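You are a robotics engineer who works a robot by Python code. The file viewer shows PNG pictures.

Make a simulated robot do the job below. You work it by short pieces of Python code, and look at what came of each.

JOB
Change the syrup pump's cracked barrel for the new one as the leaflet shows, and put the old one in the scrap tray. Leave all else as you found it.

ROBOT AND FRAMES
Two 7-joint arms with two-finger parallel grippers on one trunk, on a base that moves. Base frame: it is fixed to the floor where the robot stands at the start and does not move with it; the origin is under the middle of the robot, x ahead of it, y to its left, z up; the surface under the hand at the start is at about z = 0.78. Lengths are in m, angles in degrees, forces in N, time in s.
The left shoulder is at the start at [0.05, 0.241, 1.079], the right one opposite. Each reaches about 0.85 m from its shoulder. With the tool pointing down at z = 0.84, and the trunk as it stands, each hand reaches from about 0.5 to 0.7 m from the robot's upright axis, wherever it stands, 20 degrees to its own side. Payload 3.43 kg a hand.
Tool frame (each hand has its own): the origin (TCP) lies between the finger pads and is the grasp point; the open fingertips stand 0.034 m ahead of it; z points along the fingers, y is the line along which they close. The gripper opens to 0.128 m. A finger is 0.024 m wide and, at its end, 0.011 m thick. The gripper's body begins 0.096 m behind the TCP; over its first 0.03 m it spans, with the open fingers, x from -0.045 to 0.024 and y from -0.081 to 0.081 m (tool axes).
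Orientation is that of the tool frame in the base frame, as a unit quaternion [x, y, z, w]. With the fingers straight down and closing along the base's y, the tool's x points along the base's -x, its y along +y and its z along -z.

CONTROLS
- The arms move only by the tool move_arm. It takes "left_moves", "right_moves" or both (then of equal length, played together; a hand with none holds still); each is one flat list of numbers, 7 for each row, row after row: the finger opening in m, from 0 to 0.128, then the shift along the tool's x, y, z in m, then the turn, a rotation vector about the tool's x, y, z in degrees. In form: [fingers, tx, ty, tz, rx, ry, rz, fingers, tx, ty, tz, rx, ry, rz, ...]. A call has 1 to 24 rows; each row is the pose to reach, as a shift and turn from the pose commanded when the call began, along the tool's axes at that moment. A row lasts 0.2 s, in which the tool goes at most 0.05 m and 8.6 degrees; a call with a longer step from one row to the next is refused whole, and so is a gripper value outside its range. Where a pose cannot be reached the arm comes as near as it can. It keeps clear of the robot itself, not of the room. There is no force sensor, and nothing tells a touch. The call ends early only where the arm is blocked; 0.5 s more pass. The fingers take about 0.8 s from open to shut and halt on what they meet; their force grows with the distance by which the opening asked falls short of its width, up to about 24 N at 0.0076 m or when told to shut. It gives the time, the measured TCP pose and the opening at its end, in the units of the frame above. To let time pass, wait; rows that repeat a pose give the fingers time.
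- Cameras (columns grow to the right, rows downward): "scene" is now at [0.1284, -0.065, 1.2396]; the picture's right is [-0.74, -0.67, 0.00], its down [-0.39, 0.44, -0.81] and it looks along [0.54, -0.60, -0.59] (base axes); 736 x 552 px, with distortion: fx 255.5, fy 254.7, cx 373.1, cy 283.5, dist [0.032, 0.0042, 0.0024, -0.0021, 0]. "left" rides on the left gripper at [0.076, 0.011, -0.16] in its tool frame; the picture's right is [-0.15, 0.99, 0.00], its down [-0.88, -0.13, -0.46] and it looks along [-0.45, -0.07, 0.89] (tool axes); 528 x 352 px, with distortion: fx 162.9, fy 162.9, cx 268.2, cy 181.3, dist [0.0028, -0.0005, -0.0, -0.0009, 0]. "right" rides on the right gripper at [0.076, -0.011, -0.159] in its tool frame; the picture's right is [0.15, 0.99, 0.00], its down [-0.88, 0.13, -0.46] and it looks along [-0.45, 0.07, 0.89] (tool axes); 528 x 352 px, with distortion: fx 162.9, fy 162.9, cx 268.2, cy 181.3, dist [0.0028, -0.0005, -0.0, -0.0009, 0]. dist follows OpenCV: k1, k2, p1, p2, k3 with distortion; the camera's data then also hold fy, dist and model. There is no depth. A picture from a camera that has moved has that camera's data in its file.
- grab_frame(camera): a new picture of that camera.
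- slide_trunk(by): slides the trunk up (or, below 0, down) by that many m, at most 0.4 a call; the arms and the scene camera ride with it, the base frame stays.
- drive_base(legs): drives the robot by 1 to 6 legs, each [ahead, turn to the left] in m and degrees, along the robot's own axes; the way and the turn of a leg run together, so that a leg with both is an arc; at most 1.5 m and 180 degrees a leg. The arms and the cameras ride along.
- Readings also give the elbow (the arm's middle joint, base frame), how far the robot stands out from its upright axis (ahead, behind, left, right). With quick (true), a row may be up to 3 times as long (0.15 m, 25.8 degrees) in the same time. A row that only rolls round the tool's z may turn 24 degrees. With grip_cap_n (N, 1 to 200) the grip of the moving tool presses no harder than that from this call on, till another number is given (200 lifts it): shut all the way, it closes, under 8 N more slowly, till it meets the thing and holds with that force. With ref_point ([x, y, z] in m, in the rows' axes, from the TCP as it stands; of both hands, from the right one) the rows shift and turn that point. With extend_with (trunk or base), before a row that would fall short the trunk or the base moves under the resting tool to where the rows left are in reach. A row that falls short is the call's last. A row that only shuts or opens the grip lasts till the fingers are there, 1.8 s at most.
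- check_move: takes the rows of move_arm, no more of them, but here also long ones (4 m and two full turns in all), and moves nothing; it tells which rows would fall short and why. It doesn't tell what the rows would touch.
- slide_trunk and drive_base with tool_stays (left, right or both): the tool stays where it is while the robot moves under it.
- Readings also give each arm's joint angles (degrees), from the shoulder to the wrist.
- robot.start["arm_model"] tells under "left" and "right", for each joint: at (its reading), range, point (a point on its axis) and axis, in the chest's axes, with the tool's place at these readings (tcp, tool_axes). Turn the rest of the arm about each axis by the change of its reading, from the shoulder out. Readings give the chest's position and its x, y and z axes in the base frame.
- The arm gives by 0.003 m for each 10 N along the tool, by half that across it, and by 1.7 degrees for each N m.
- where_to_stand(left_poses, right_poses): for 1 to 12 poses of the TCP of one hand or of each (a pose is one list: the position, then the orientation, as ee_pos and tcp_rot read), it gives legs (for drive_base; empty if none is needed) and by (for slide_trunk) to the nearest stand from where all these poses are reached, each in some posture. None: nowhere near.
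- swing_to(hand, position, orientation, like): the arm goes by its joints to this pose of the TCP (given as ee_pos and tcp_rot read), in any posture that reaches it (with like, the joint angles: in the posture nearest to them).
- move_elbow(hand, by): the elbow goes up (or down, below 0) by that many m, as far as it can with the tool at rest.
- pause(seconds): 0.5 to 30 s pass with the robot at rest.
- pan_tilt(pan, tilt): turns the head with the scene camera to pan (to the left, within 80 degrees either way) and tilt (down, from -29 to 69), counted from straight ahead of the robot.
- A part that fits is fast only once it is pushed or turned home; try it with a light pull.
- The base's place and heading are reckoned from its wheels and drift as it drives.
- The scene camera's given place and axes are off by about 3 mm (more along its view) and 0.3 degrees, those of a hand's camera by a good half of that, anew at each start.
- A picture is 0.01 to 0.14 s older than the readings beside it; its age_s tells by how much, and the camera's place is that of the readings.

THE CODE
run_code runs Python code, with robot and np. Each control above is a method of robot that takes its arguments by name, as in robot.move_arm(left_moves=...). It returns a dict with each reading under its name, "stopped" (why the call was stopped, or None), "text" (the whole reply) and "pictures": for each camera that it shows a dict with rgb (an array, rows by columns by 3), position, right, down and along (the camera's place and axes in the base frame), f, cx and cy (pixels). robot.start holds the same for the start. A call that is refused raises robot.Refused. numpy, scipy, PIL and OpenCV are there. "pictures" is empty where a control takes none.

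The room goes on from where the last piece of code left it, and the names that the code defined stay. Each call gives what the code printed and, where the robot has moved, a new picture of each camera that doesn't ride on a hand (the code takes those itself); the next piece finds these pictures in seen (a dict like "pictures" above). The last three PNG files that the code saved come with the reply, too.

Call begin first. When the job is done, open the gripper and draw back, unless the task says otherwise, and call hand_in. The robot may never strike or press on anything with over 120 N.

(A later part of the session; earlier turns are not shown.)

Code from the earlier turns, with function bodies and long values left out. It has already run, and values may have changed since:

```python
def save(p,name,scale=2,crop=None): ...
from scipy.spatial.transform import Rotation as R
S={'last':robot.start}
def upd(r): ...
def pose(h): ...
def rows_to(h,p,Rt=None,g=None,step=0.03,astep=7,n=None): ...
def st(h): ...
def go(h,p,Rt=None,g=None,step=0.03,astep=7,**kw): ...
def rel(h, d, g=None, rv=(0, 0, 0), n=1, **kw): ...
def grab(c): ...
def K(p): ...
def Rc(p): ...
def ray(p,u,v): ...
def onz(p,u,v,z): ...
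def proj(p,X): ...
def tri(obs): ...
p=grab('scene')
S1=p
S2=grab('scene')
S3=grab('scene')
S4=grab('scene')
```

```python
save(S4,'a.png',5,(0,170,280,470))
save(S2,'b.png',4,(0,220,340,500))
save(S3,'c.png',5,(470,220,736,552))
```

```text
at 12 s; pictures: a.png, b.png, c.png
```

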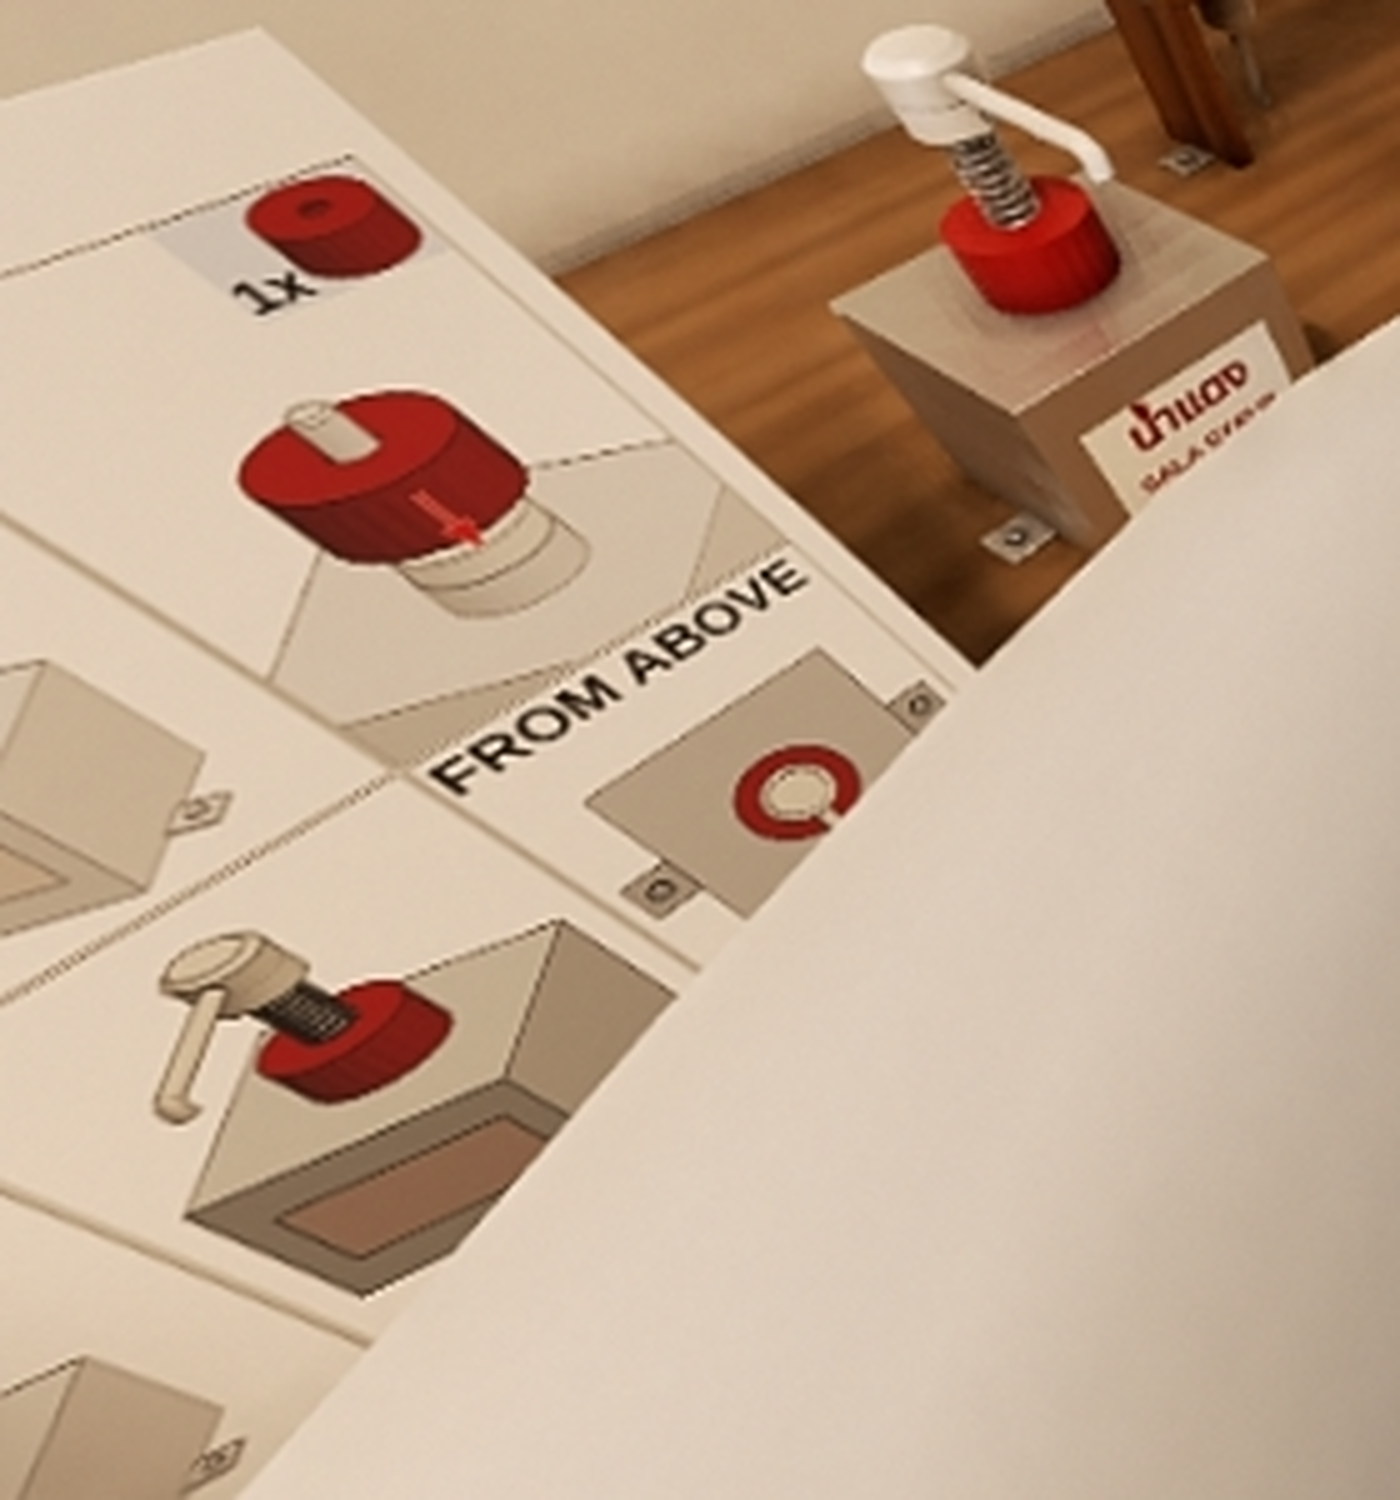

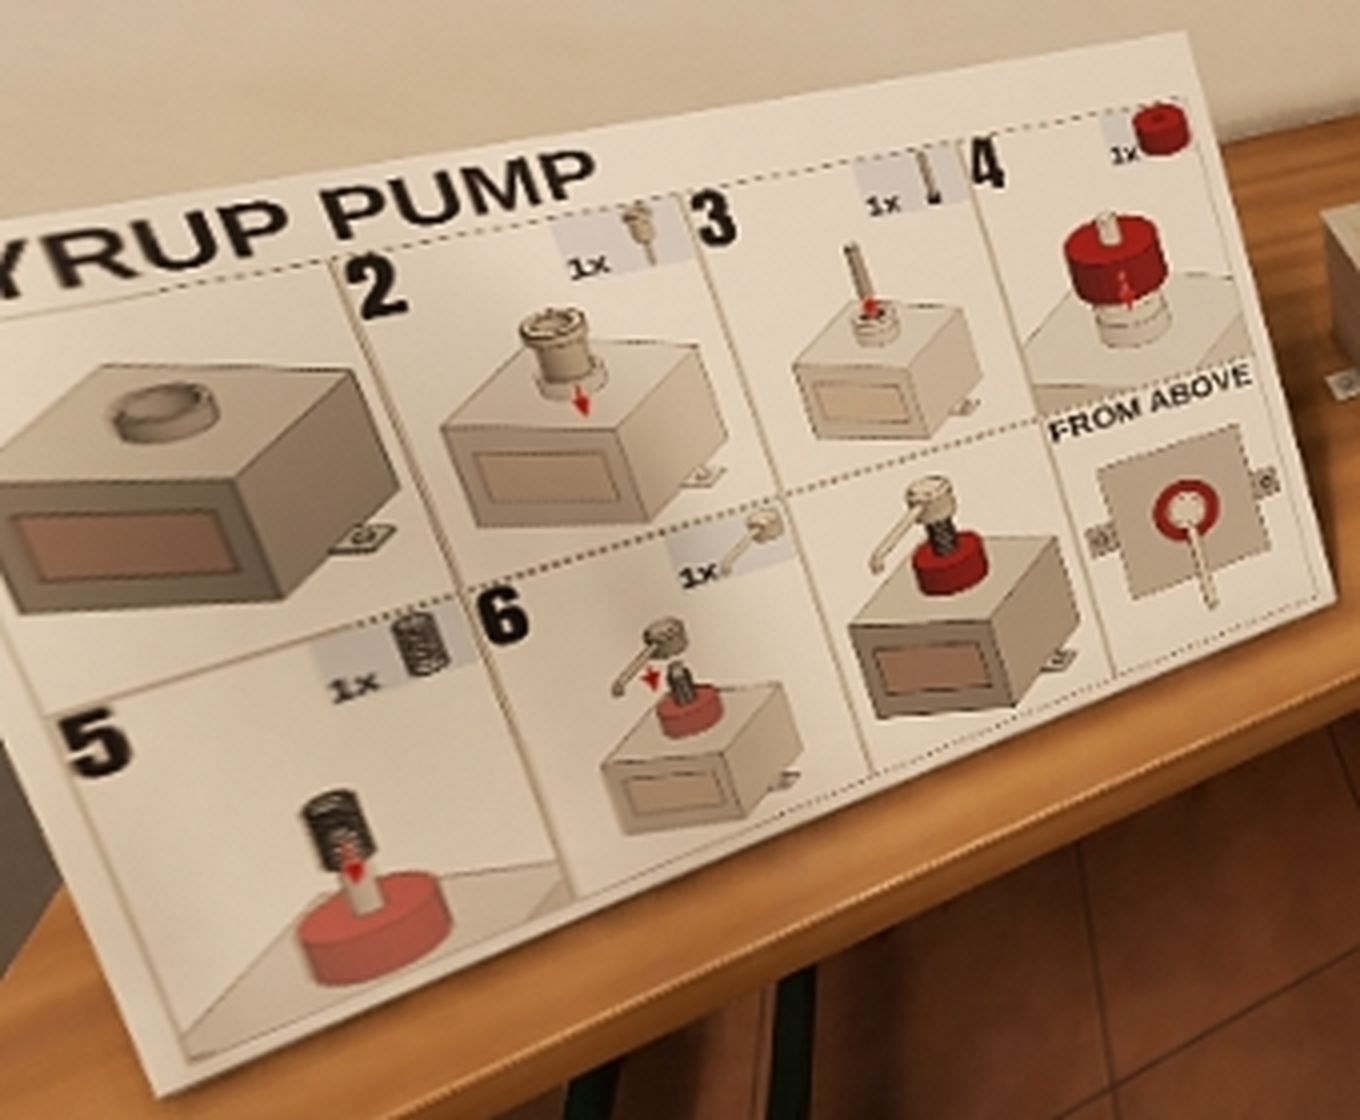

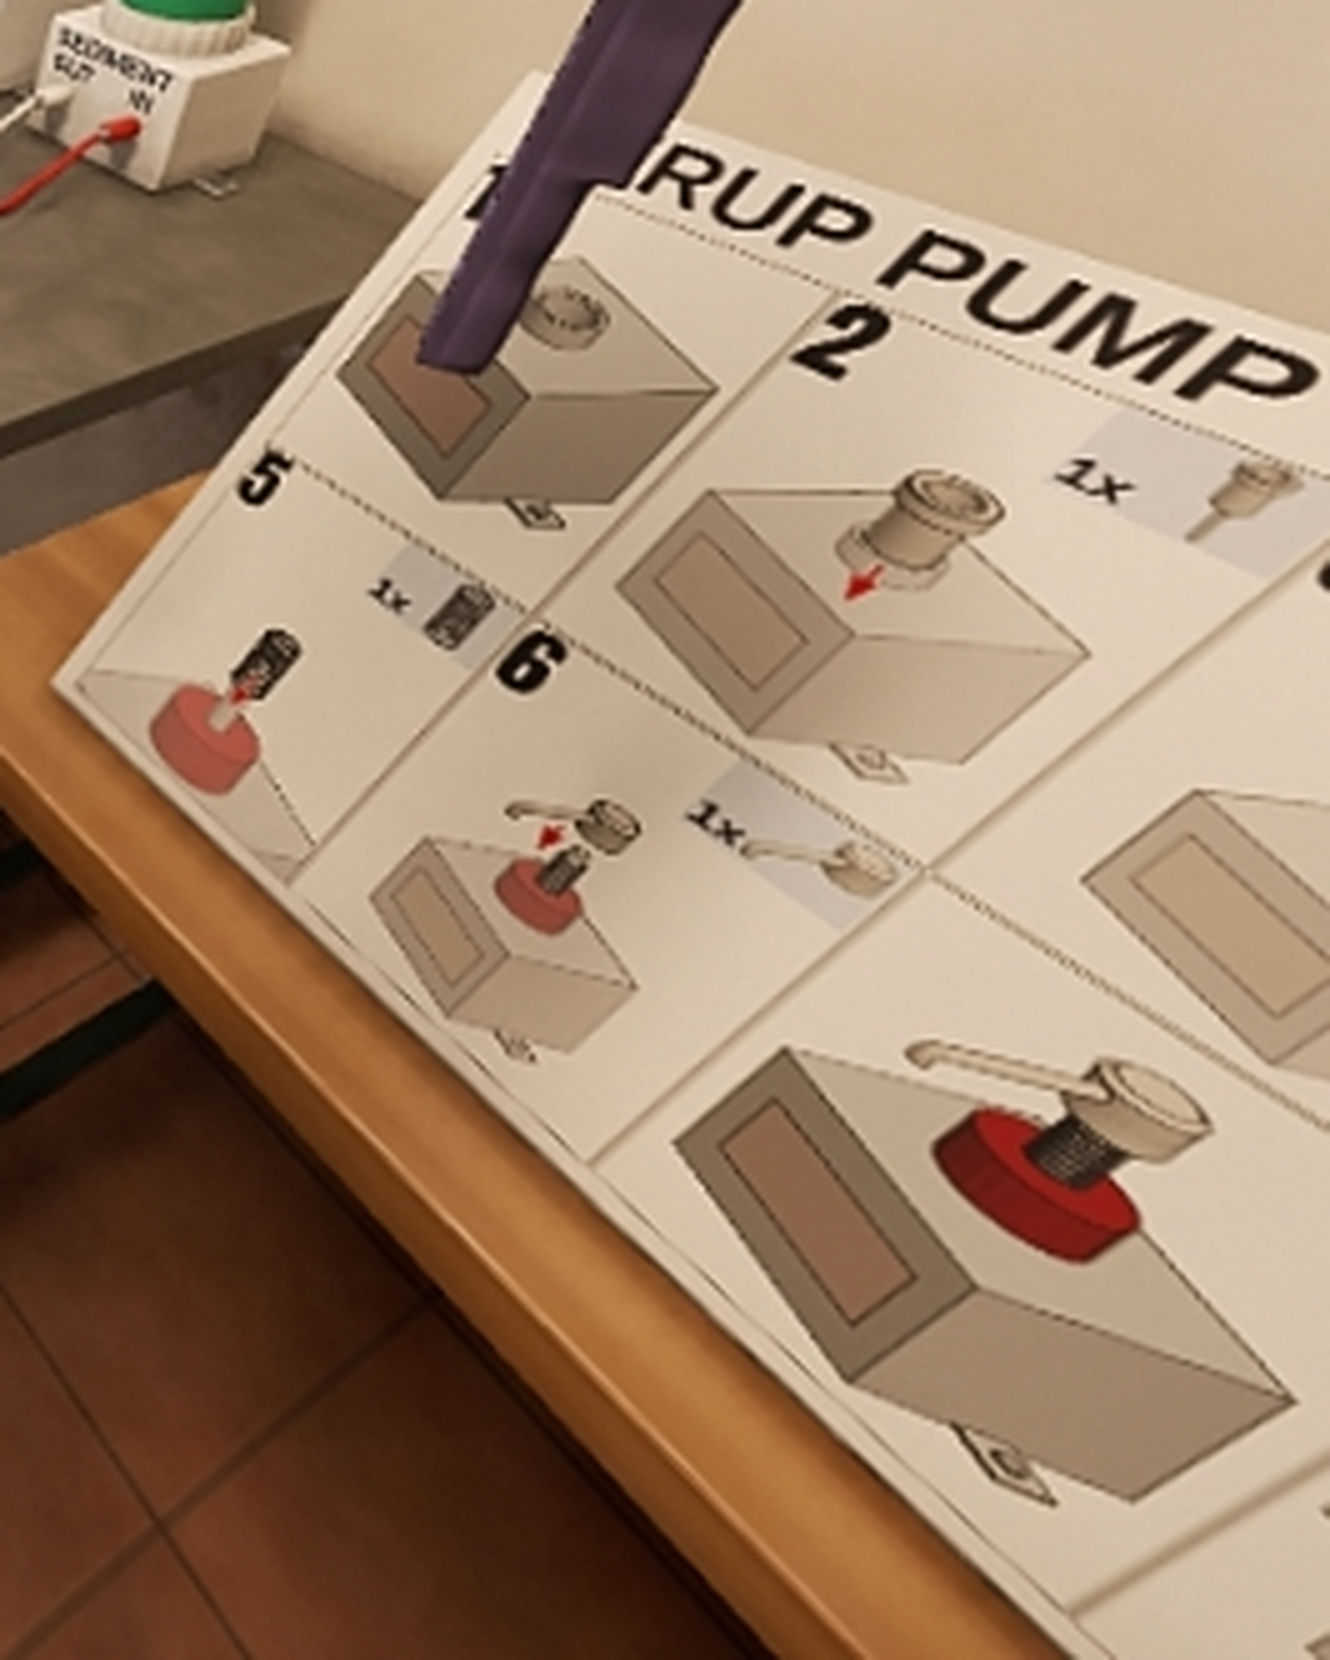

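```python
a=onz(S1,226,346,0.78); b=onz(S2,573,288,0.78); print(a,b)
d=a-b; th=np.arctan2(d[1],d[0])-np.pi/2; print(np.degrees(th))
U=np.array([np.cos(th),np.sin(th),0]);V=np.array([-np.sin(th),np.cos(th),0])
def uv(X): return np.array([X@U,X@V,X[2]])
print('FL',uv(a),'FR',uv(b))
print('backR',uv(onz(S2,461,231,0.78)))
print('back',uv(onz(S1,480,236,0.78)))
for q in [(615,420),(640,470),(665,520)]: print('floor wall',uv(onz(S1,*q,0.0)))
print('dish',uv(onz(S2,471,256,0.80)))
print('box',uv(onz(S1,487,324,0.78)),uv(onz(S1,544,329,0.78)))
print('rack',uv(onz(S1,563,276,0.78)),uv(onz(S1,686,286,0.78)))
print('leaflet',uv(onz(S1,265,331,0.78)),uv(onz(S1,459,354,0.78)))
save(S1,'a.png',3,(400,330,736,552))
print(S['last']['stands out'])
```

```text
[0.5557 0.1912 0.78  ] [ 0.0732 -0.9415  0.78  ]
-23.072746834254144
FL [0.4363 0.3936 0.78  ] FR [ 0.4363 -0.8375  0.78  ]
backR [ 0.9152 -0.8396  0.78  ]
back [ 0.996  -0.2214  0.78  ]
floor wall [ 0.8154 -0.9639  0.    ]
floor wall [ 0.6311 -0.9474  0.    ]
floor wall [ 0.4909 -0.9329  0.    ]
dish [ 0.6985 -0.6817  0.8   ]
box [ 0.5762 -0.1655  0.78  ] [ 0.5802 -0.2883  0.78  ]
rack [ 0.7928 -0.4104  0.78  ] [ 0.7921 -0.6975  0.78  ]
leaflet [0.4849 0.3319 0.78  ] [ 0.4835 -0.0923  0.78  ]
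[0.466, 0.28, 0.425, 0.539]
at 12 s; pictures: a.png
```

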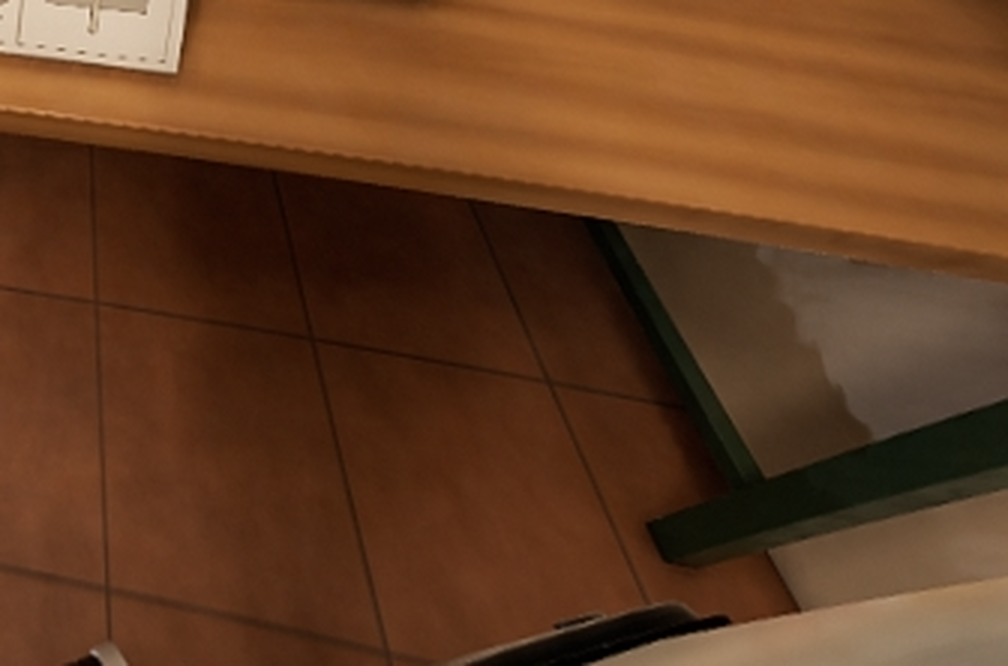

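```python
Rd=R.from_quat([0,1,0,0])
go('right',[0.38,-0.22,1.15],Rd)
go('left',[0.38,0.2,1.15],Rd)
print(S['last']['stands out'],S['last']['right_elbow'],S['last']['left_elbow'],S['last']['chest position'])
L=grab('left');Rr=grab('right');save(L,'a.png',2);save(Rr,'b.png',2)
print(tri([(S1,480,203),(S2,297,228),(robot.start['pictures']['scene'],306,222),(S4,52,176)]))
```

```text
right t 13.9 pos [ 0.3787 -0.2198  1.152 ] z [ 0.    -0.004 -1.   ] y [ 0.     1.    -0.004] grip 0.1279 J [-22.7, 143.6, 55.1, 92.1, 139.9, -101.7, 44.1] stopped None
left t 15.1 pos [0.3803 0.1999 1.1484] z [ 0.  0. -1.] y [-0.002  1.     0.   ] grip 0.1282 J [140.0, 39.6, -100.0, 92.2, 130.1, -110.1, 56.6] stopped None
[0.427, 0.28, 0.49, 0.487] [0.1608, -0.4107, 1.3131] [0.2106, 0.4233, 1.2699] [-0.0011, -0.001, 1.0783]
(array([ 0.5441, -0.3314,  1.0424]), [0.0006649804964791262, 0.001330467546096698, 0.0002307972349705427, 0.0009484738447900214])
at 15 s; pictures: scene, a.png, b.png
```

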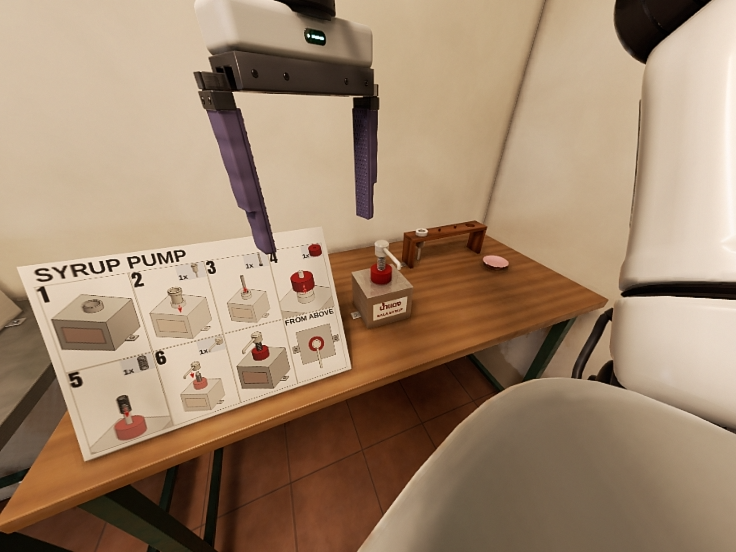

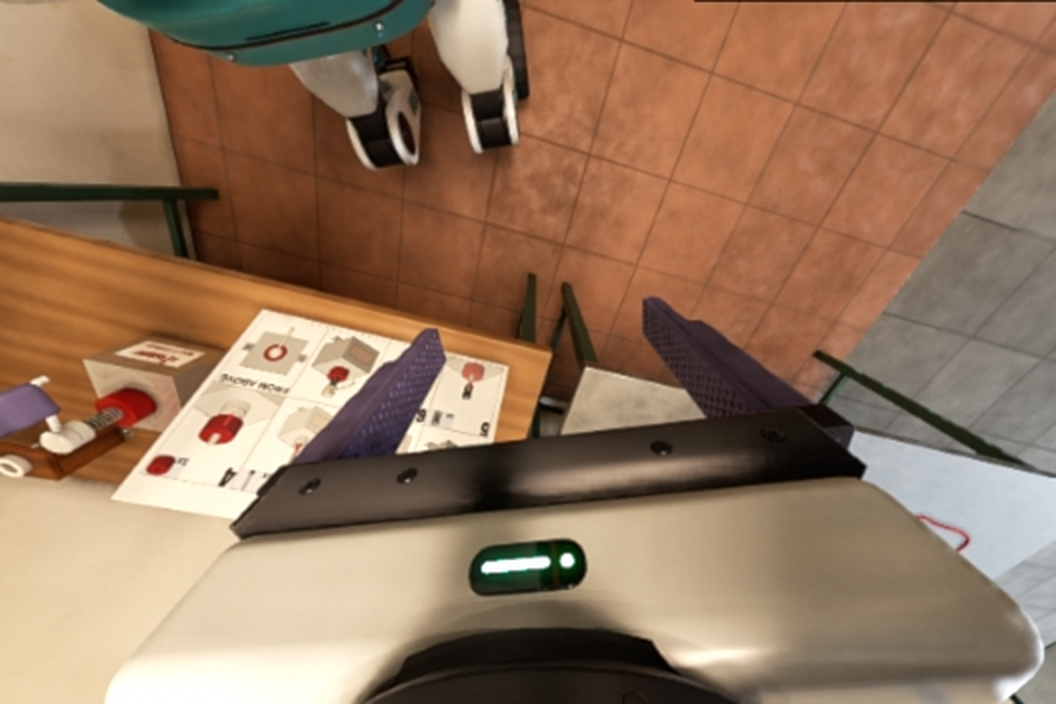

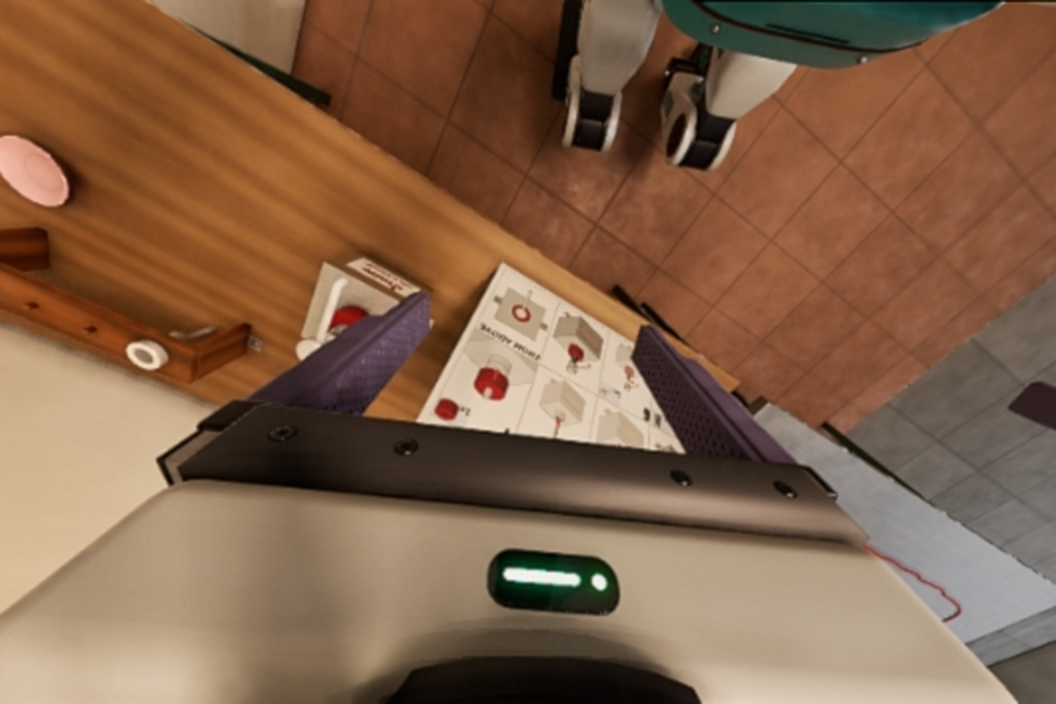

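```python
print(tri([(L,192,83),(Rr,295,75)]));print(tri([(L,246,75),(Rr,350,84)]))
print(tri([(L,115,29),(Rr,358,15)]),tri([(L,190,15),(Rr,432,30)]))
def W(u,v,z): return u*U+v*V+np.array([0,0,z])
Rt=R.from_euler('z',th)*Rd
q=list(Rt.as_quat())
print(tri([(L,6,233),(Rr,73,177),(S2,398,229)]))
poses=[list(W(0.635,-0.227,0.88))+q,list(W(0.635,-0.227,1.05))+q,list(W(0.82,-0.46,0.9))+q,list(W(0.82,-0.46,1.02))+q,list(W(0.82,-0.65,1.02))+q,list(W(0.70,-0.68,0.84))+q]
r=robot.where_to_stand(right_poses=[[float(x) for x in p] for p in poses]);print(r['text'])
```

```text
(array([ 0.1956, -0.1247,  0.4378]), [0.00035624700910591906, 0.00035624700910591786])
(array([0.1984, 0.1276, 0.453 ]), [0.0038256798172137197, 0.0038256798172137682])
(array([ 0.1356, -0.0767,  0.8732]), [0.0020452450368063754, 0.002045245036806352]) (array([0.1363, 0.0811, 0.8741]), [0.003191935153365484, 0.0031919351533654136])
(array([ 0.5887, -0.7517,  0.888 ]), [0.004689016711989854, 0.0028312327313781372, 0.004470840934214965])
legs: [[0.0, -63.4], [0.3354, 0.0], [0.0, 63.4]]
by: 0.1
at 15 s; pictures: scene
```

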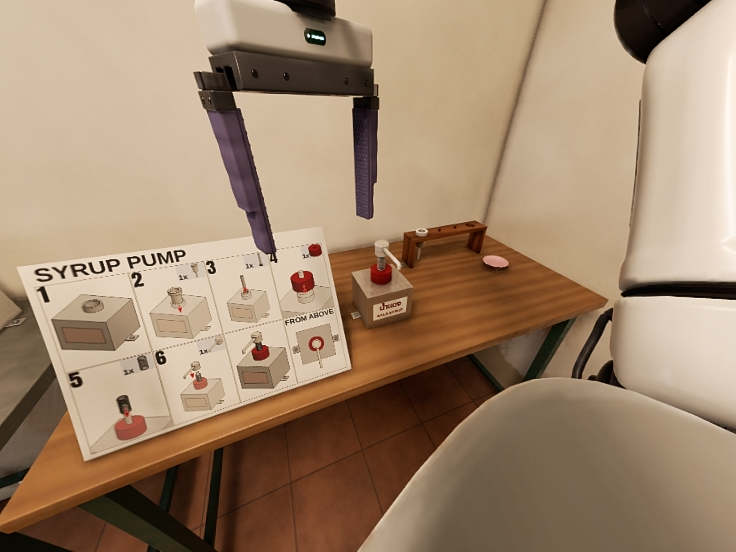

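```python
t=0.12*U-0.26*V; a=np.degrees(np.arctan2(t[1],t[0]))
r=upd(robot.drive_base(legs=[[0,float(a)],[float(np.linalg.norm(t)),0],[0,float(np.degrees(th)-a)]]))
print(r['text'])
r=upd(robot.pan_tilt(pan=-10,tilt=42))
```

```text
clock: 23.7
left_ee_pos: [0.4411, -0.2667, 1.1485]
left_tcp_rot: [0.21, 0.978, 0.0, 0.0]
left_grip_width: 0.1282
left_joint angles: [139.7, 39.4, -99.8, 92.1, 130.0, -110.2, 56.6]
left_elbow: [0.384, 0.0038, 1.2688]
right_ee_pos: [0.2668, -0.6494, 1.1521]
right_tcp_rot: [0.21, 0.978, 0.001, 0.0]
right_grip_width: 0.1279
right_joint angles: [-22.7, 143.5, 54.9, 92.1, 139.9, -101.5, 43.9]
right_elbow: [-0.0101, -0.7335, 1.3132]
trunk travel left (down, up): [-0.25, 0.151]
robot x, y, heading: [0.0112, -0.2948, -24.7]
stands out: [0.428, 0.28, 0.49, 0.487]
chest position: [0.0122, -0.2936, 1.0785]
chest axes: [[0.9117, -0.4108, 0.0], [0.4108, 0.9117, 0.0001], [-0.0001, -0.0001, 1.0]]
head pan, tilt: [-45.1, 34.9]
at 25 s; pictures: scene
```

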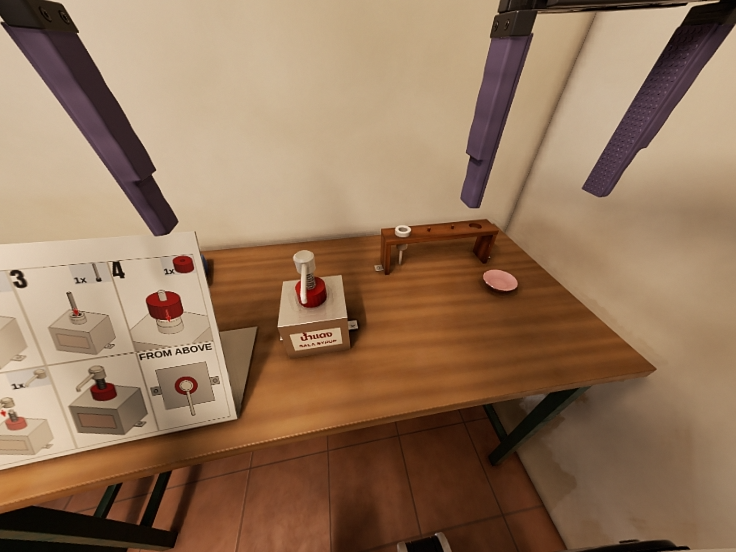

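```python
S5=grab('scene'); save(S5,'a.png',5,(150,200,400,380))
L=grab('left');Rr=grab('right');save(L,'b.png',2);save(Rr,'c.png',2)
a=onz(S5,656,369,0.78); b=onz(S5,100,476,0.78); print(uv(a),uv(b),uv(onz(S5,208,275,0.78)))
```

```text
[ 0.4337 -0.8517  0.78  ] [0.4507 0.0685 0.78  ] [0.8886 0.0499 0.78  ]
at 25 s; pictures: a.png, b.png, c.png
```

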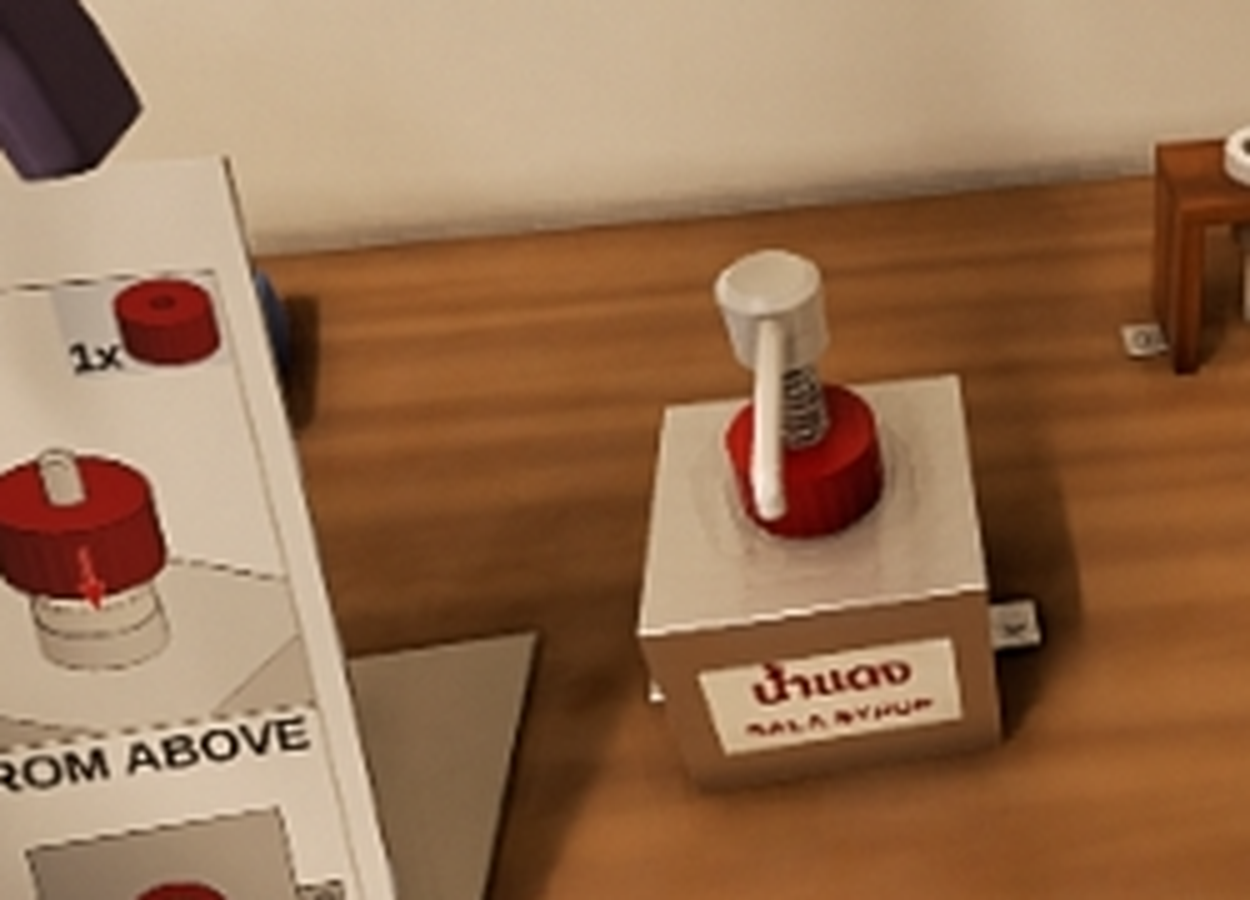

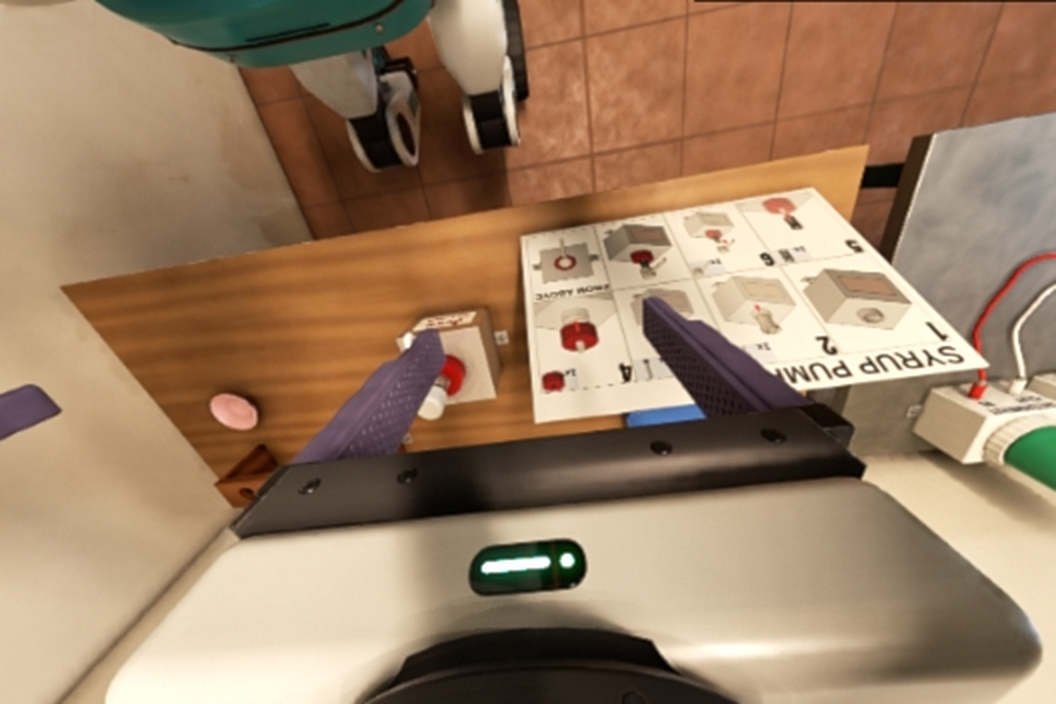

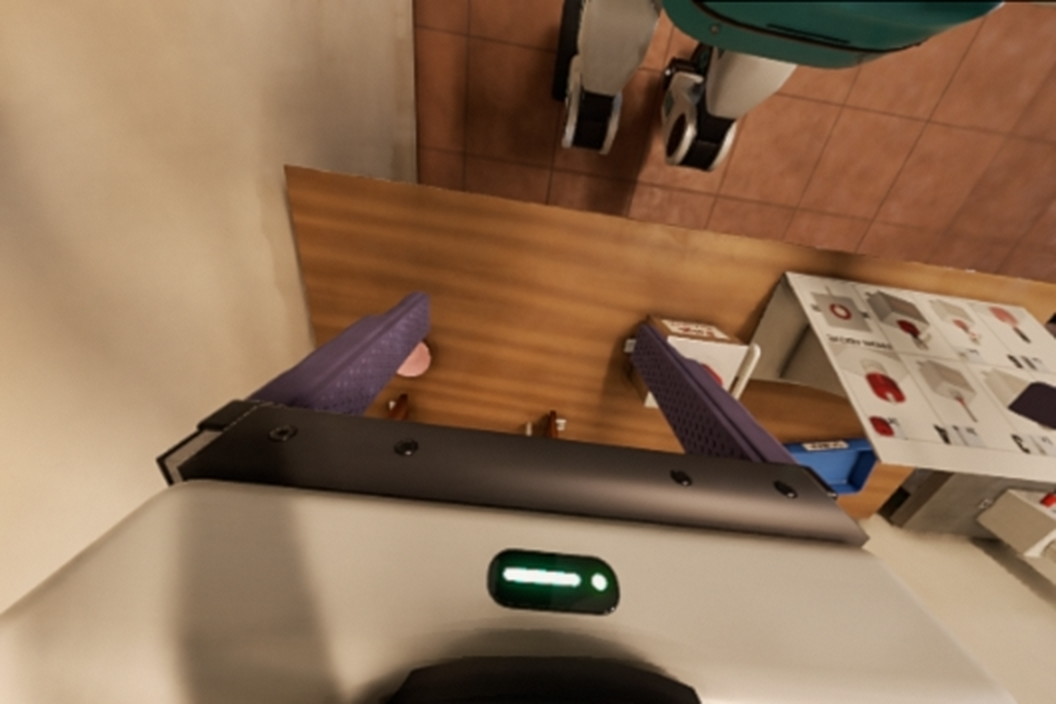

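```python
r=upd(robot.drive_base(legs=[[0.115,0]]))
print(r['text'])
S6=grab('scene'); save(S6,'a.png',2)
L=grab('left');Rr=grab('right');save(L,'b.png',2);save(Rr,'c.png',2)
```

```text
clock: 26.6
left_ee_pos: [0.5493, -0.3167, 1.1479]
left_tcp_rot: [0.211, 0.978, 0.0, 0.0]
left_grip_width: 0.1282
left_joint angles: [139.8, 39.4, -99.8, 92.1, 130.0, -110.2, 56.6]
left_elbow: [0.4895, -0.0459, 1.2719]
right_ee_pos: [0.3747, -0.6973, 1.1518]
right_tcp_rot: [0.21, 0.978, 0.001, -0.001]
right_grip_width: 0.1279
right_joint angles: [-22.7, 143.5, 54.9, 92.1, 139.9, -101.5, 43.9]
right_elbow: [0.095, -0.7825, 1.3109]
trunk travel left (down, up): [-0.25, 0.151]
robot x, y, heading: [0.1179, -0.3395, -24.2]
stands out: [0.428, 0.28, 0.49, 0.487]
chest position: [0.12, -0.3413, 1.079]
chest axes: [[0.9115, -0.4113, -0.0006], [0.4113, 0.9115, 0.0], [0.0005, -0.0002, 1.0]]
head pan, tilt: [-10.0, 42.0]
at 27 s; pictures: scene, a.png, b.png, c.png
```

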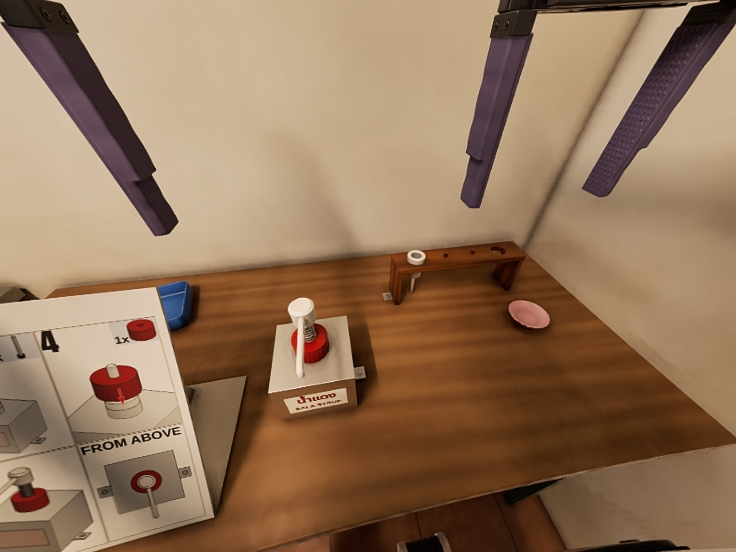

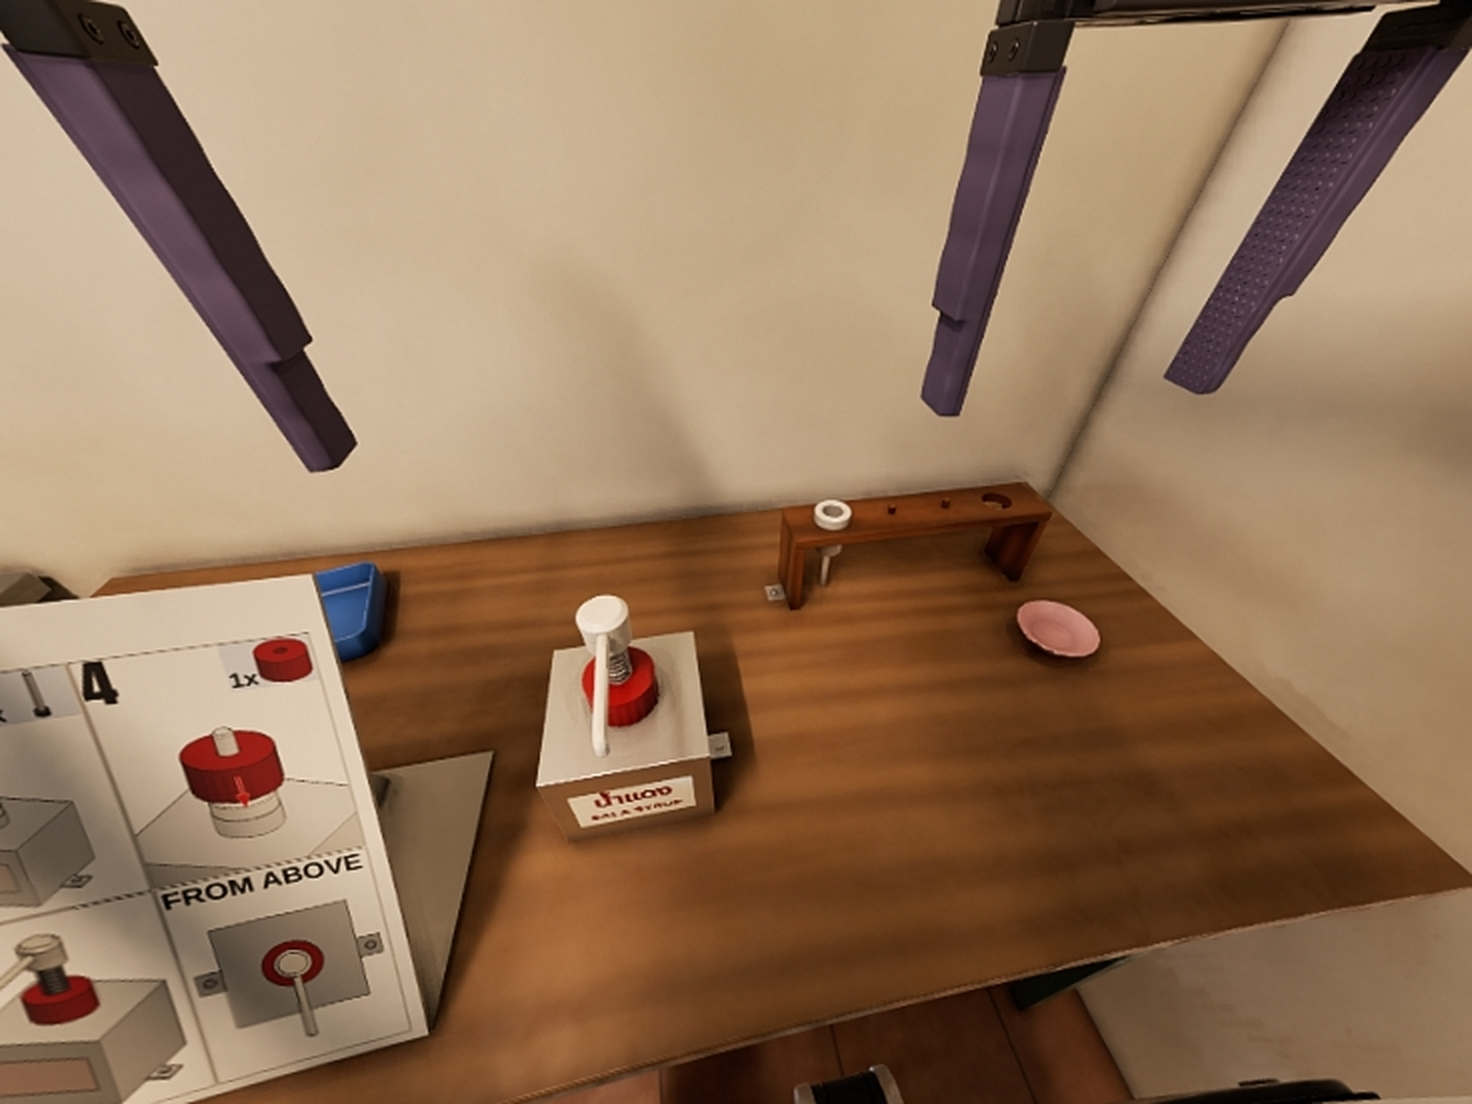

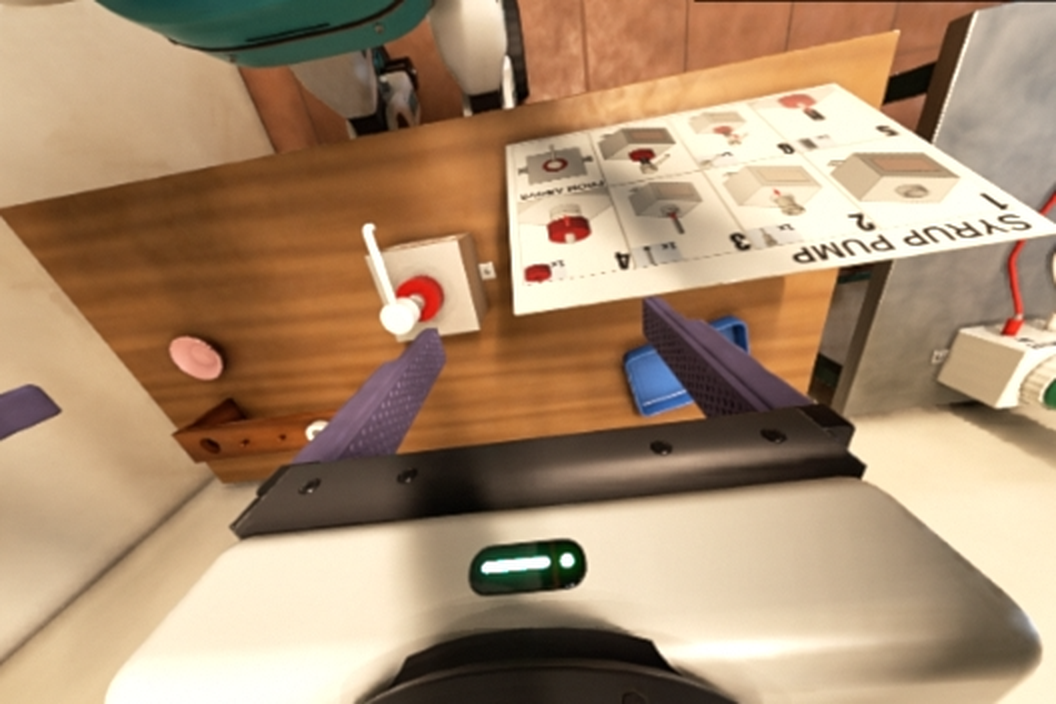

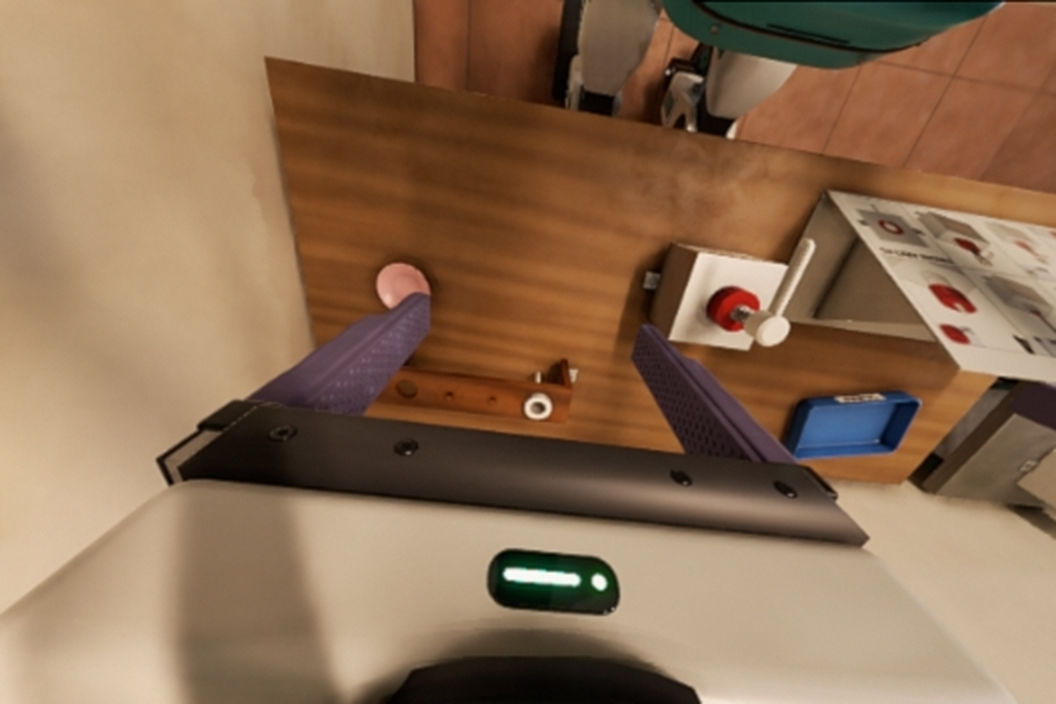

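```python
L6,R6=L,Rr
c,e=tri([(S6,735.5,438.5),(R6,132,28),(L6,0,104)]);print('FR corner',c,e)
a=onz(L6,449.5,15.5,0.78);b=onz(R6,132,28,0.78);print(a,b)
d=a-b;print(np.degrees(np.arctan2(d[1],d[0]))-90)
pts={'head':[(S6,301,305),(R6,386,165.5),(L6,199,159)],'newbarrel':[(S6,416,255.5),(R6,268.5,203.5),(L6,158,216)],
'boxFLtop':[(S6,269,392),(L6,228,118.5)],'boxFRtop':[(S6,354.5,377),(R6,349,125.5),(L6,183,128)],'boxBRtop':[(S6,346.5,316),(R6,334.5,170)],'boxBLtop':[(S6,276.5,325),(L6,239,165),(R6,374,174.5)],
'hole':[(S6,498,250),(R6,203,194),(L6,105,222.5)],'peg1':[(S6,446,255),(R6,246,200),(L6,141,218.5)],'peg2':[(S6,472.5,251.5),(R6,224.5,197.5),(L6,123,220.5)],'dish':[(S6,529,314),(R6,201,144),(L6,98,179)],'spout':[(S6,300.5,374),(R6,404,122),(L6,184.5,114)]}
for k,o in pts.items():
    X,e=tri(o);print(k,X,uv(X),np.round(e,4))
save(R6,'a.png',8,(385,185,470,240))
```

```text
FR corner [ 0.0644 -0.9598  0.7732] [0.004930587356968935, 0.004585075627497435, 0.003813123393000583]
[0.5685 0.1843 0.78  ] [ 0.0624 -0.9573  0.78  ]
-23.909190799636548
head [ 0.5001 -0.4658  0.9776] [ 0.6426 -0.2326  0.9776] [0.0049 0.0014 0.0039]
newbarrel [ 0.5769 -0.7536  0.8982] [ 0.8261 -0.4672  0.8982] [0.0021 0.0019 0.0036]
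boxFLtop [ 0.4683 -0.3877  0.8774] [ 0.5827 -0.1732  0.8774] [0.0047 0.0047]
boxFRtop [ 0.4207 -0.4971  0.8767] [ 0.5819 -0.2924  0.8767] [0.0036 0.0028 0.0026]
boxBRtop [ 0.5274 -0.5462  0.8833] [ 0.6993 -0.2958  0.8833] [0.0016 0.0016]
boxBLtop [ 0.5781 -0.436   0.8799] [ 0.7027 -0.1746  0.8799] [0.0024 0.0016 0.0014]
hole [ 0.5003 -0.9417  0.8832] [ 0.8293 -0.6703  0.8832] [0.0021 0.0011 0.0016]
peg1 [ 0.5537 -0.8217  0.8864] [ 0.8314 -0.539   0.8864] [0.0024 0.0007 0.002 ]
peg2 [ 0.5277 -0.882   0.8857] [ 0.8311 -0.6047  0.8857] [0.003  0.0001 0.0031]
dish [ 0.3712 -0.9204  0.7922] [ 0.7022 -0.7013  0.7922] [0.002  0.0025 0.0014]
spout [ 0.417  -0.4291  0.9663] [ 0.5518 -0.2314  0.9663] [0.0035 0.0019 0.0021]
at 27 s; pictures: a.png
```

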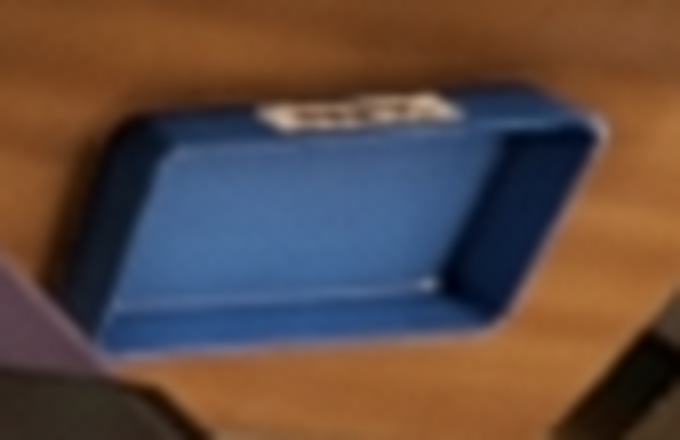

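```python
th=np.radians(-23.9)
U=np.array([np.cos(th),np.sin(th),0]);V=np.array([-np.sin(th),np.cos(th),0])
Rt=R.from_euler('z',th)*Rd
def RT(yaw=0,pitch=0,roll=0):
    # yaw about vertical (left +), pitch: fingers tilt forward(+) , roll: fingers tilt to left(+)
    return R.from_euler('z',th+np.radians(yaw))*R.from_euler('x',roll,degrees=True)*R.from_euler('y',-pitch,degrees=True)*Rd
def st(h):
    r=S['last'];p,Rr=pose(h)
    e=(R.from_euler('z',-th)*Rr*Rd.inv()).as_euler('ZXY',degrees=True)
    print(h,'t',r['clock'],'uvz',uv(p),'yaw,roll,pitch',np.round([e[0],e[1],-e[2]],2),'grip',r[h+'_grip_width'],'J',r[h+'_joint angles'],'elb',np.round(uv(np.array(r[h+'_elbow'])),3),'chz',r['chest position'][2],'STOP' if r['stopped'] else '',r['stopped'] or '')
def chk(h,p,Rt_):
    r=robot.check_move(**{h+'_moves':rows_to(h,p,Rt_,n=1)}); print(uv(np.array(p)),r['text'][:400])
print(uv(np.array(S['last']['chest position'])))
for k,o in pts.items():
    X,e=tri(o);print(k,uv(X))
go('left',W(0.60,0.12,1.17),RT(0))
for p in [W(.645,-.223,1.1),W(.645,-.223,.92),W(.833,-.455,.92),W(.833,-.455,1.03),W(.838,-.66,1.03),W(.838,-.66,.92),W(.6,-.5,.82),W(.88,0.1,.9)]:
    chk('right',p,RT())
```

```text
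[ 0.248  -0.2634  1.079 ]
head [ 0.6459 -0.2233  0.9776]
newbarrel [ 0.8328 -0.4553  0.8982]
boxFLtop [ 0.5852 -0.1648  0.8774]
boxFRtop [ 0.586  -0.284   0.8767]
boxBRtop [ 0.7035 -0.2857  0.8833]
boxBLtop [ 0.7052 -0.1644  0.8799]
hole [ 0.8389 -0.6583  0.8832]
peg1 [ 0.8391 -0.5269  0.8864]
peg2 [ 0.8398 -0.5926  0.8857]
dish [ 0.7123 -0.6911  0.7922]
spout [ 0.5551 -0.2234  0.9663]
left t 28.5 uvz [0.5974 0.1203 1.1699] yaw,roll,pitch [-0.   -0.11  0.02] grip 0.1282 J [169.3, 53.9, -136.4, 88.3, 128.8, -115.5, 25.4] elb [0.35  0.219 1.263] chz 1.0778  
[ 0.645 -0.223  1.1  ] right hand would fall short: row 1 (row 1: joint 2 at its end (1 is at the shoulder); short by 0.197 m and 0.0 degrees; another posture of the arm reaches the last pose; with extend_with the robot looks for a place from which the rows are in reach)
[ 0.645 -0.223  0.92 ] right hand would fall short: row 1 (row 1: joint 2 at its end (1 is at the shoulder); short by 0.224 m and 0.0 degrees; another posture of the arm reaches the last pose; with extend_with the robot looks for a place from which the rows are in reach)
[ 0.833 -0.455  0.92 ] right hand would fall short: row 1 (row 1: joint 1, 2 at its end (1 is at the shoulder); short by 0.09 m and 0.0 degrees; another posture of the arm reaches the last pose; with extend_with the robot looks for a place from which the rows are in reach)
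[ 0.833 -0.455  1.03 ] right hand would fall short: row 1 (row 1: joint 2 at its end (1 is at the shoulder); short by 0.116 m and 0.0 degrees; another posture of the arm reaches the last pose; with extend_with the robot looks for a place from which the rows are in reach)
[ 0.838 -0.66   1.03 ] every row is in reach
[ 0.838 -0.66   0.92 ] every row is in reach
[ 0.6  -0.5   0.82] every row is in reach
[0.88 0.1  0.9 ] right hand would fall short: row 1 (row 1: joint 2 at its end (1 is at the shoulder); short by 0.612 m and 0.0 degrees; no clear posture reaches the last pose from here; with extend_with the robot looks for a place from which the rows are in reach)
at 29 s; pictures: scene
```

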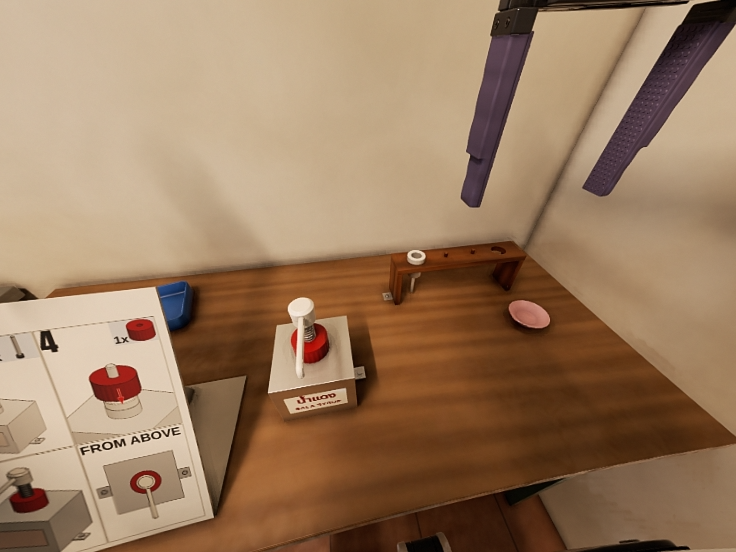

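```python
from scipy.optimize import least_squares
AM=robot.start['arm_model']
def fk(h,q,chest=None,allpts=False):
    m=AM[h]; Rr=np.eye(3); t=np.zeros(3); P=[]
    for i in range(7):
        ax=np.array(m['axis'][i]);ax=ax/np.linalg.norm(ax); pt=np.array(m['point'][i])
        P.append(Rr@pt+t)
        Ri=R.from_rotvec(ax*np.radians(q[i]-m['at'][i])).as_matrix()
        t=t+Rr@(pt-Ri@pt); Rr=Rr@Ri
    p=Rr@np.array(m['tcp'])+t; A=Rr@np.array(m['tool_axes']).T
    r=S['last']; c=np.array(r['chest position']) if chest is None else chest; CA=np.array(r['chest axes']).T
    if allpts: return [CA@x+c for x in P]
    return CA@p+c, R.from_matrix(CA@A)
print(S['last']['chest axes'])
p,Rr=fk('right',S['last']['right_joint angles']);print(p,pose('right')[0],Rr.as_quat())
```

```text
[[0.9115, -0.4113, 0.0], [0.4113, 0.9115, 0.0001], [0.0, 0.0, 1.0]]
[ 0.3747 -0.698   1.1517] [ 0.3748 -0.6975  1.1521] [ 0.2102  0.9777 -0.0009 -0.0005]
at 29 s; pictures: none, as the robot has not moved
```

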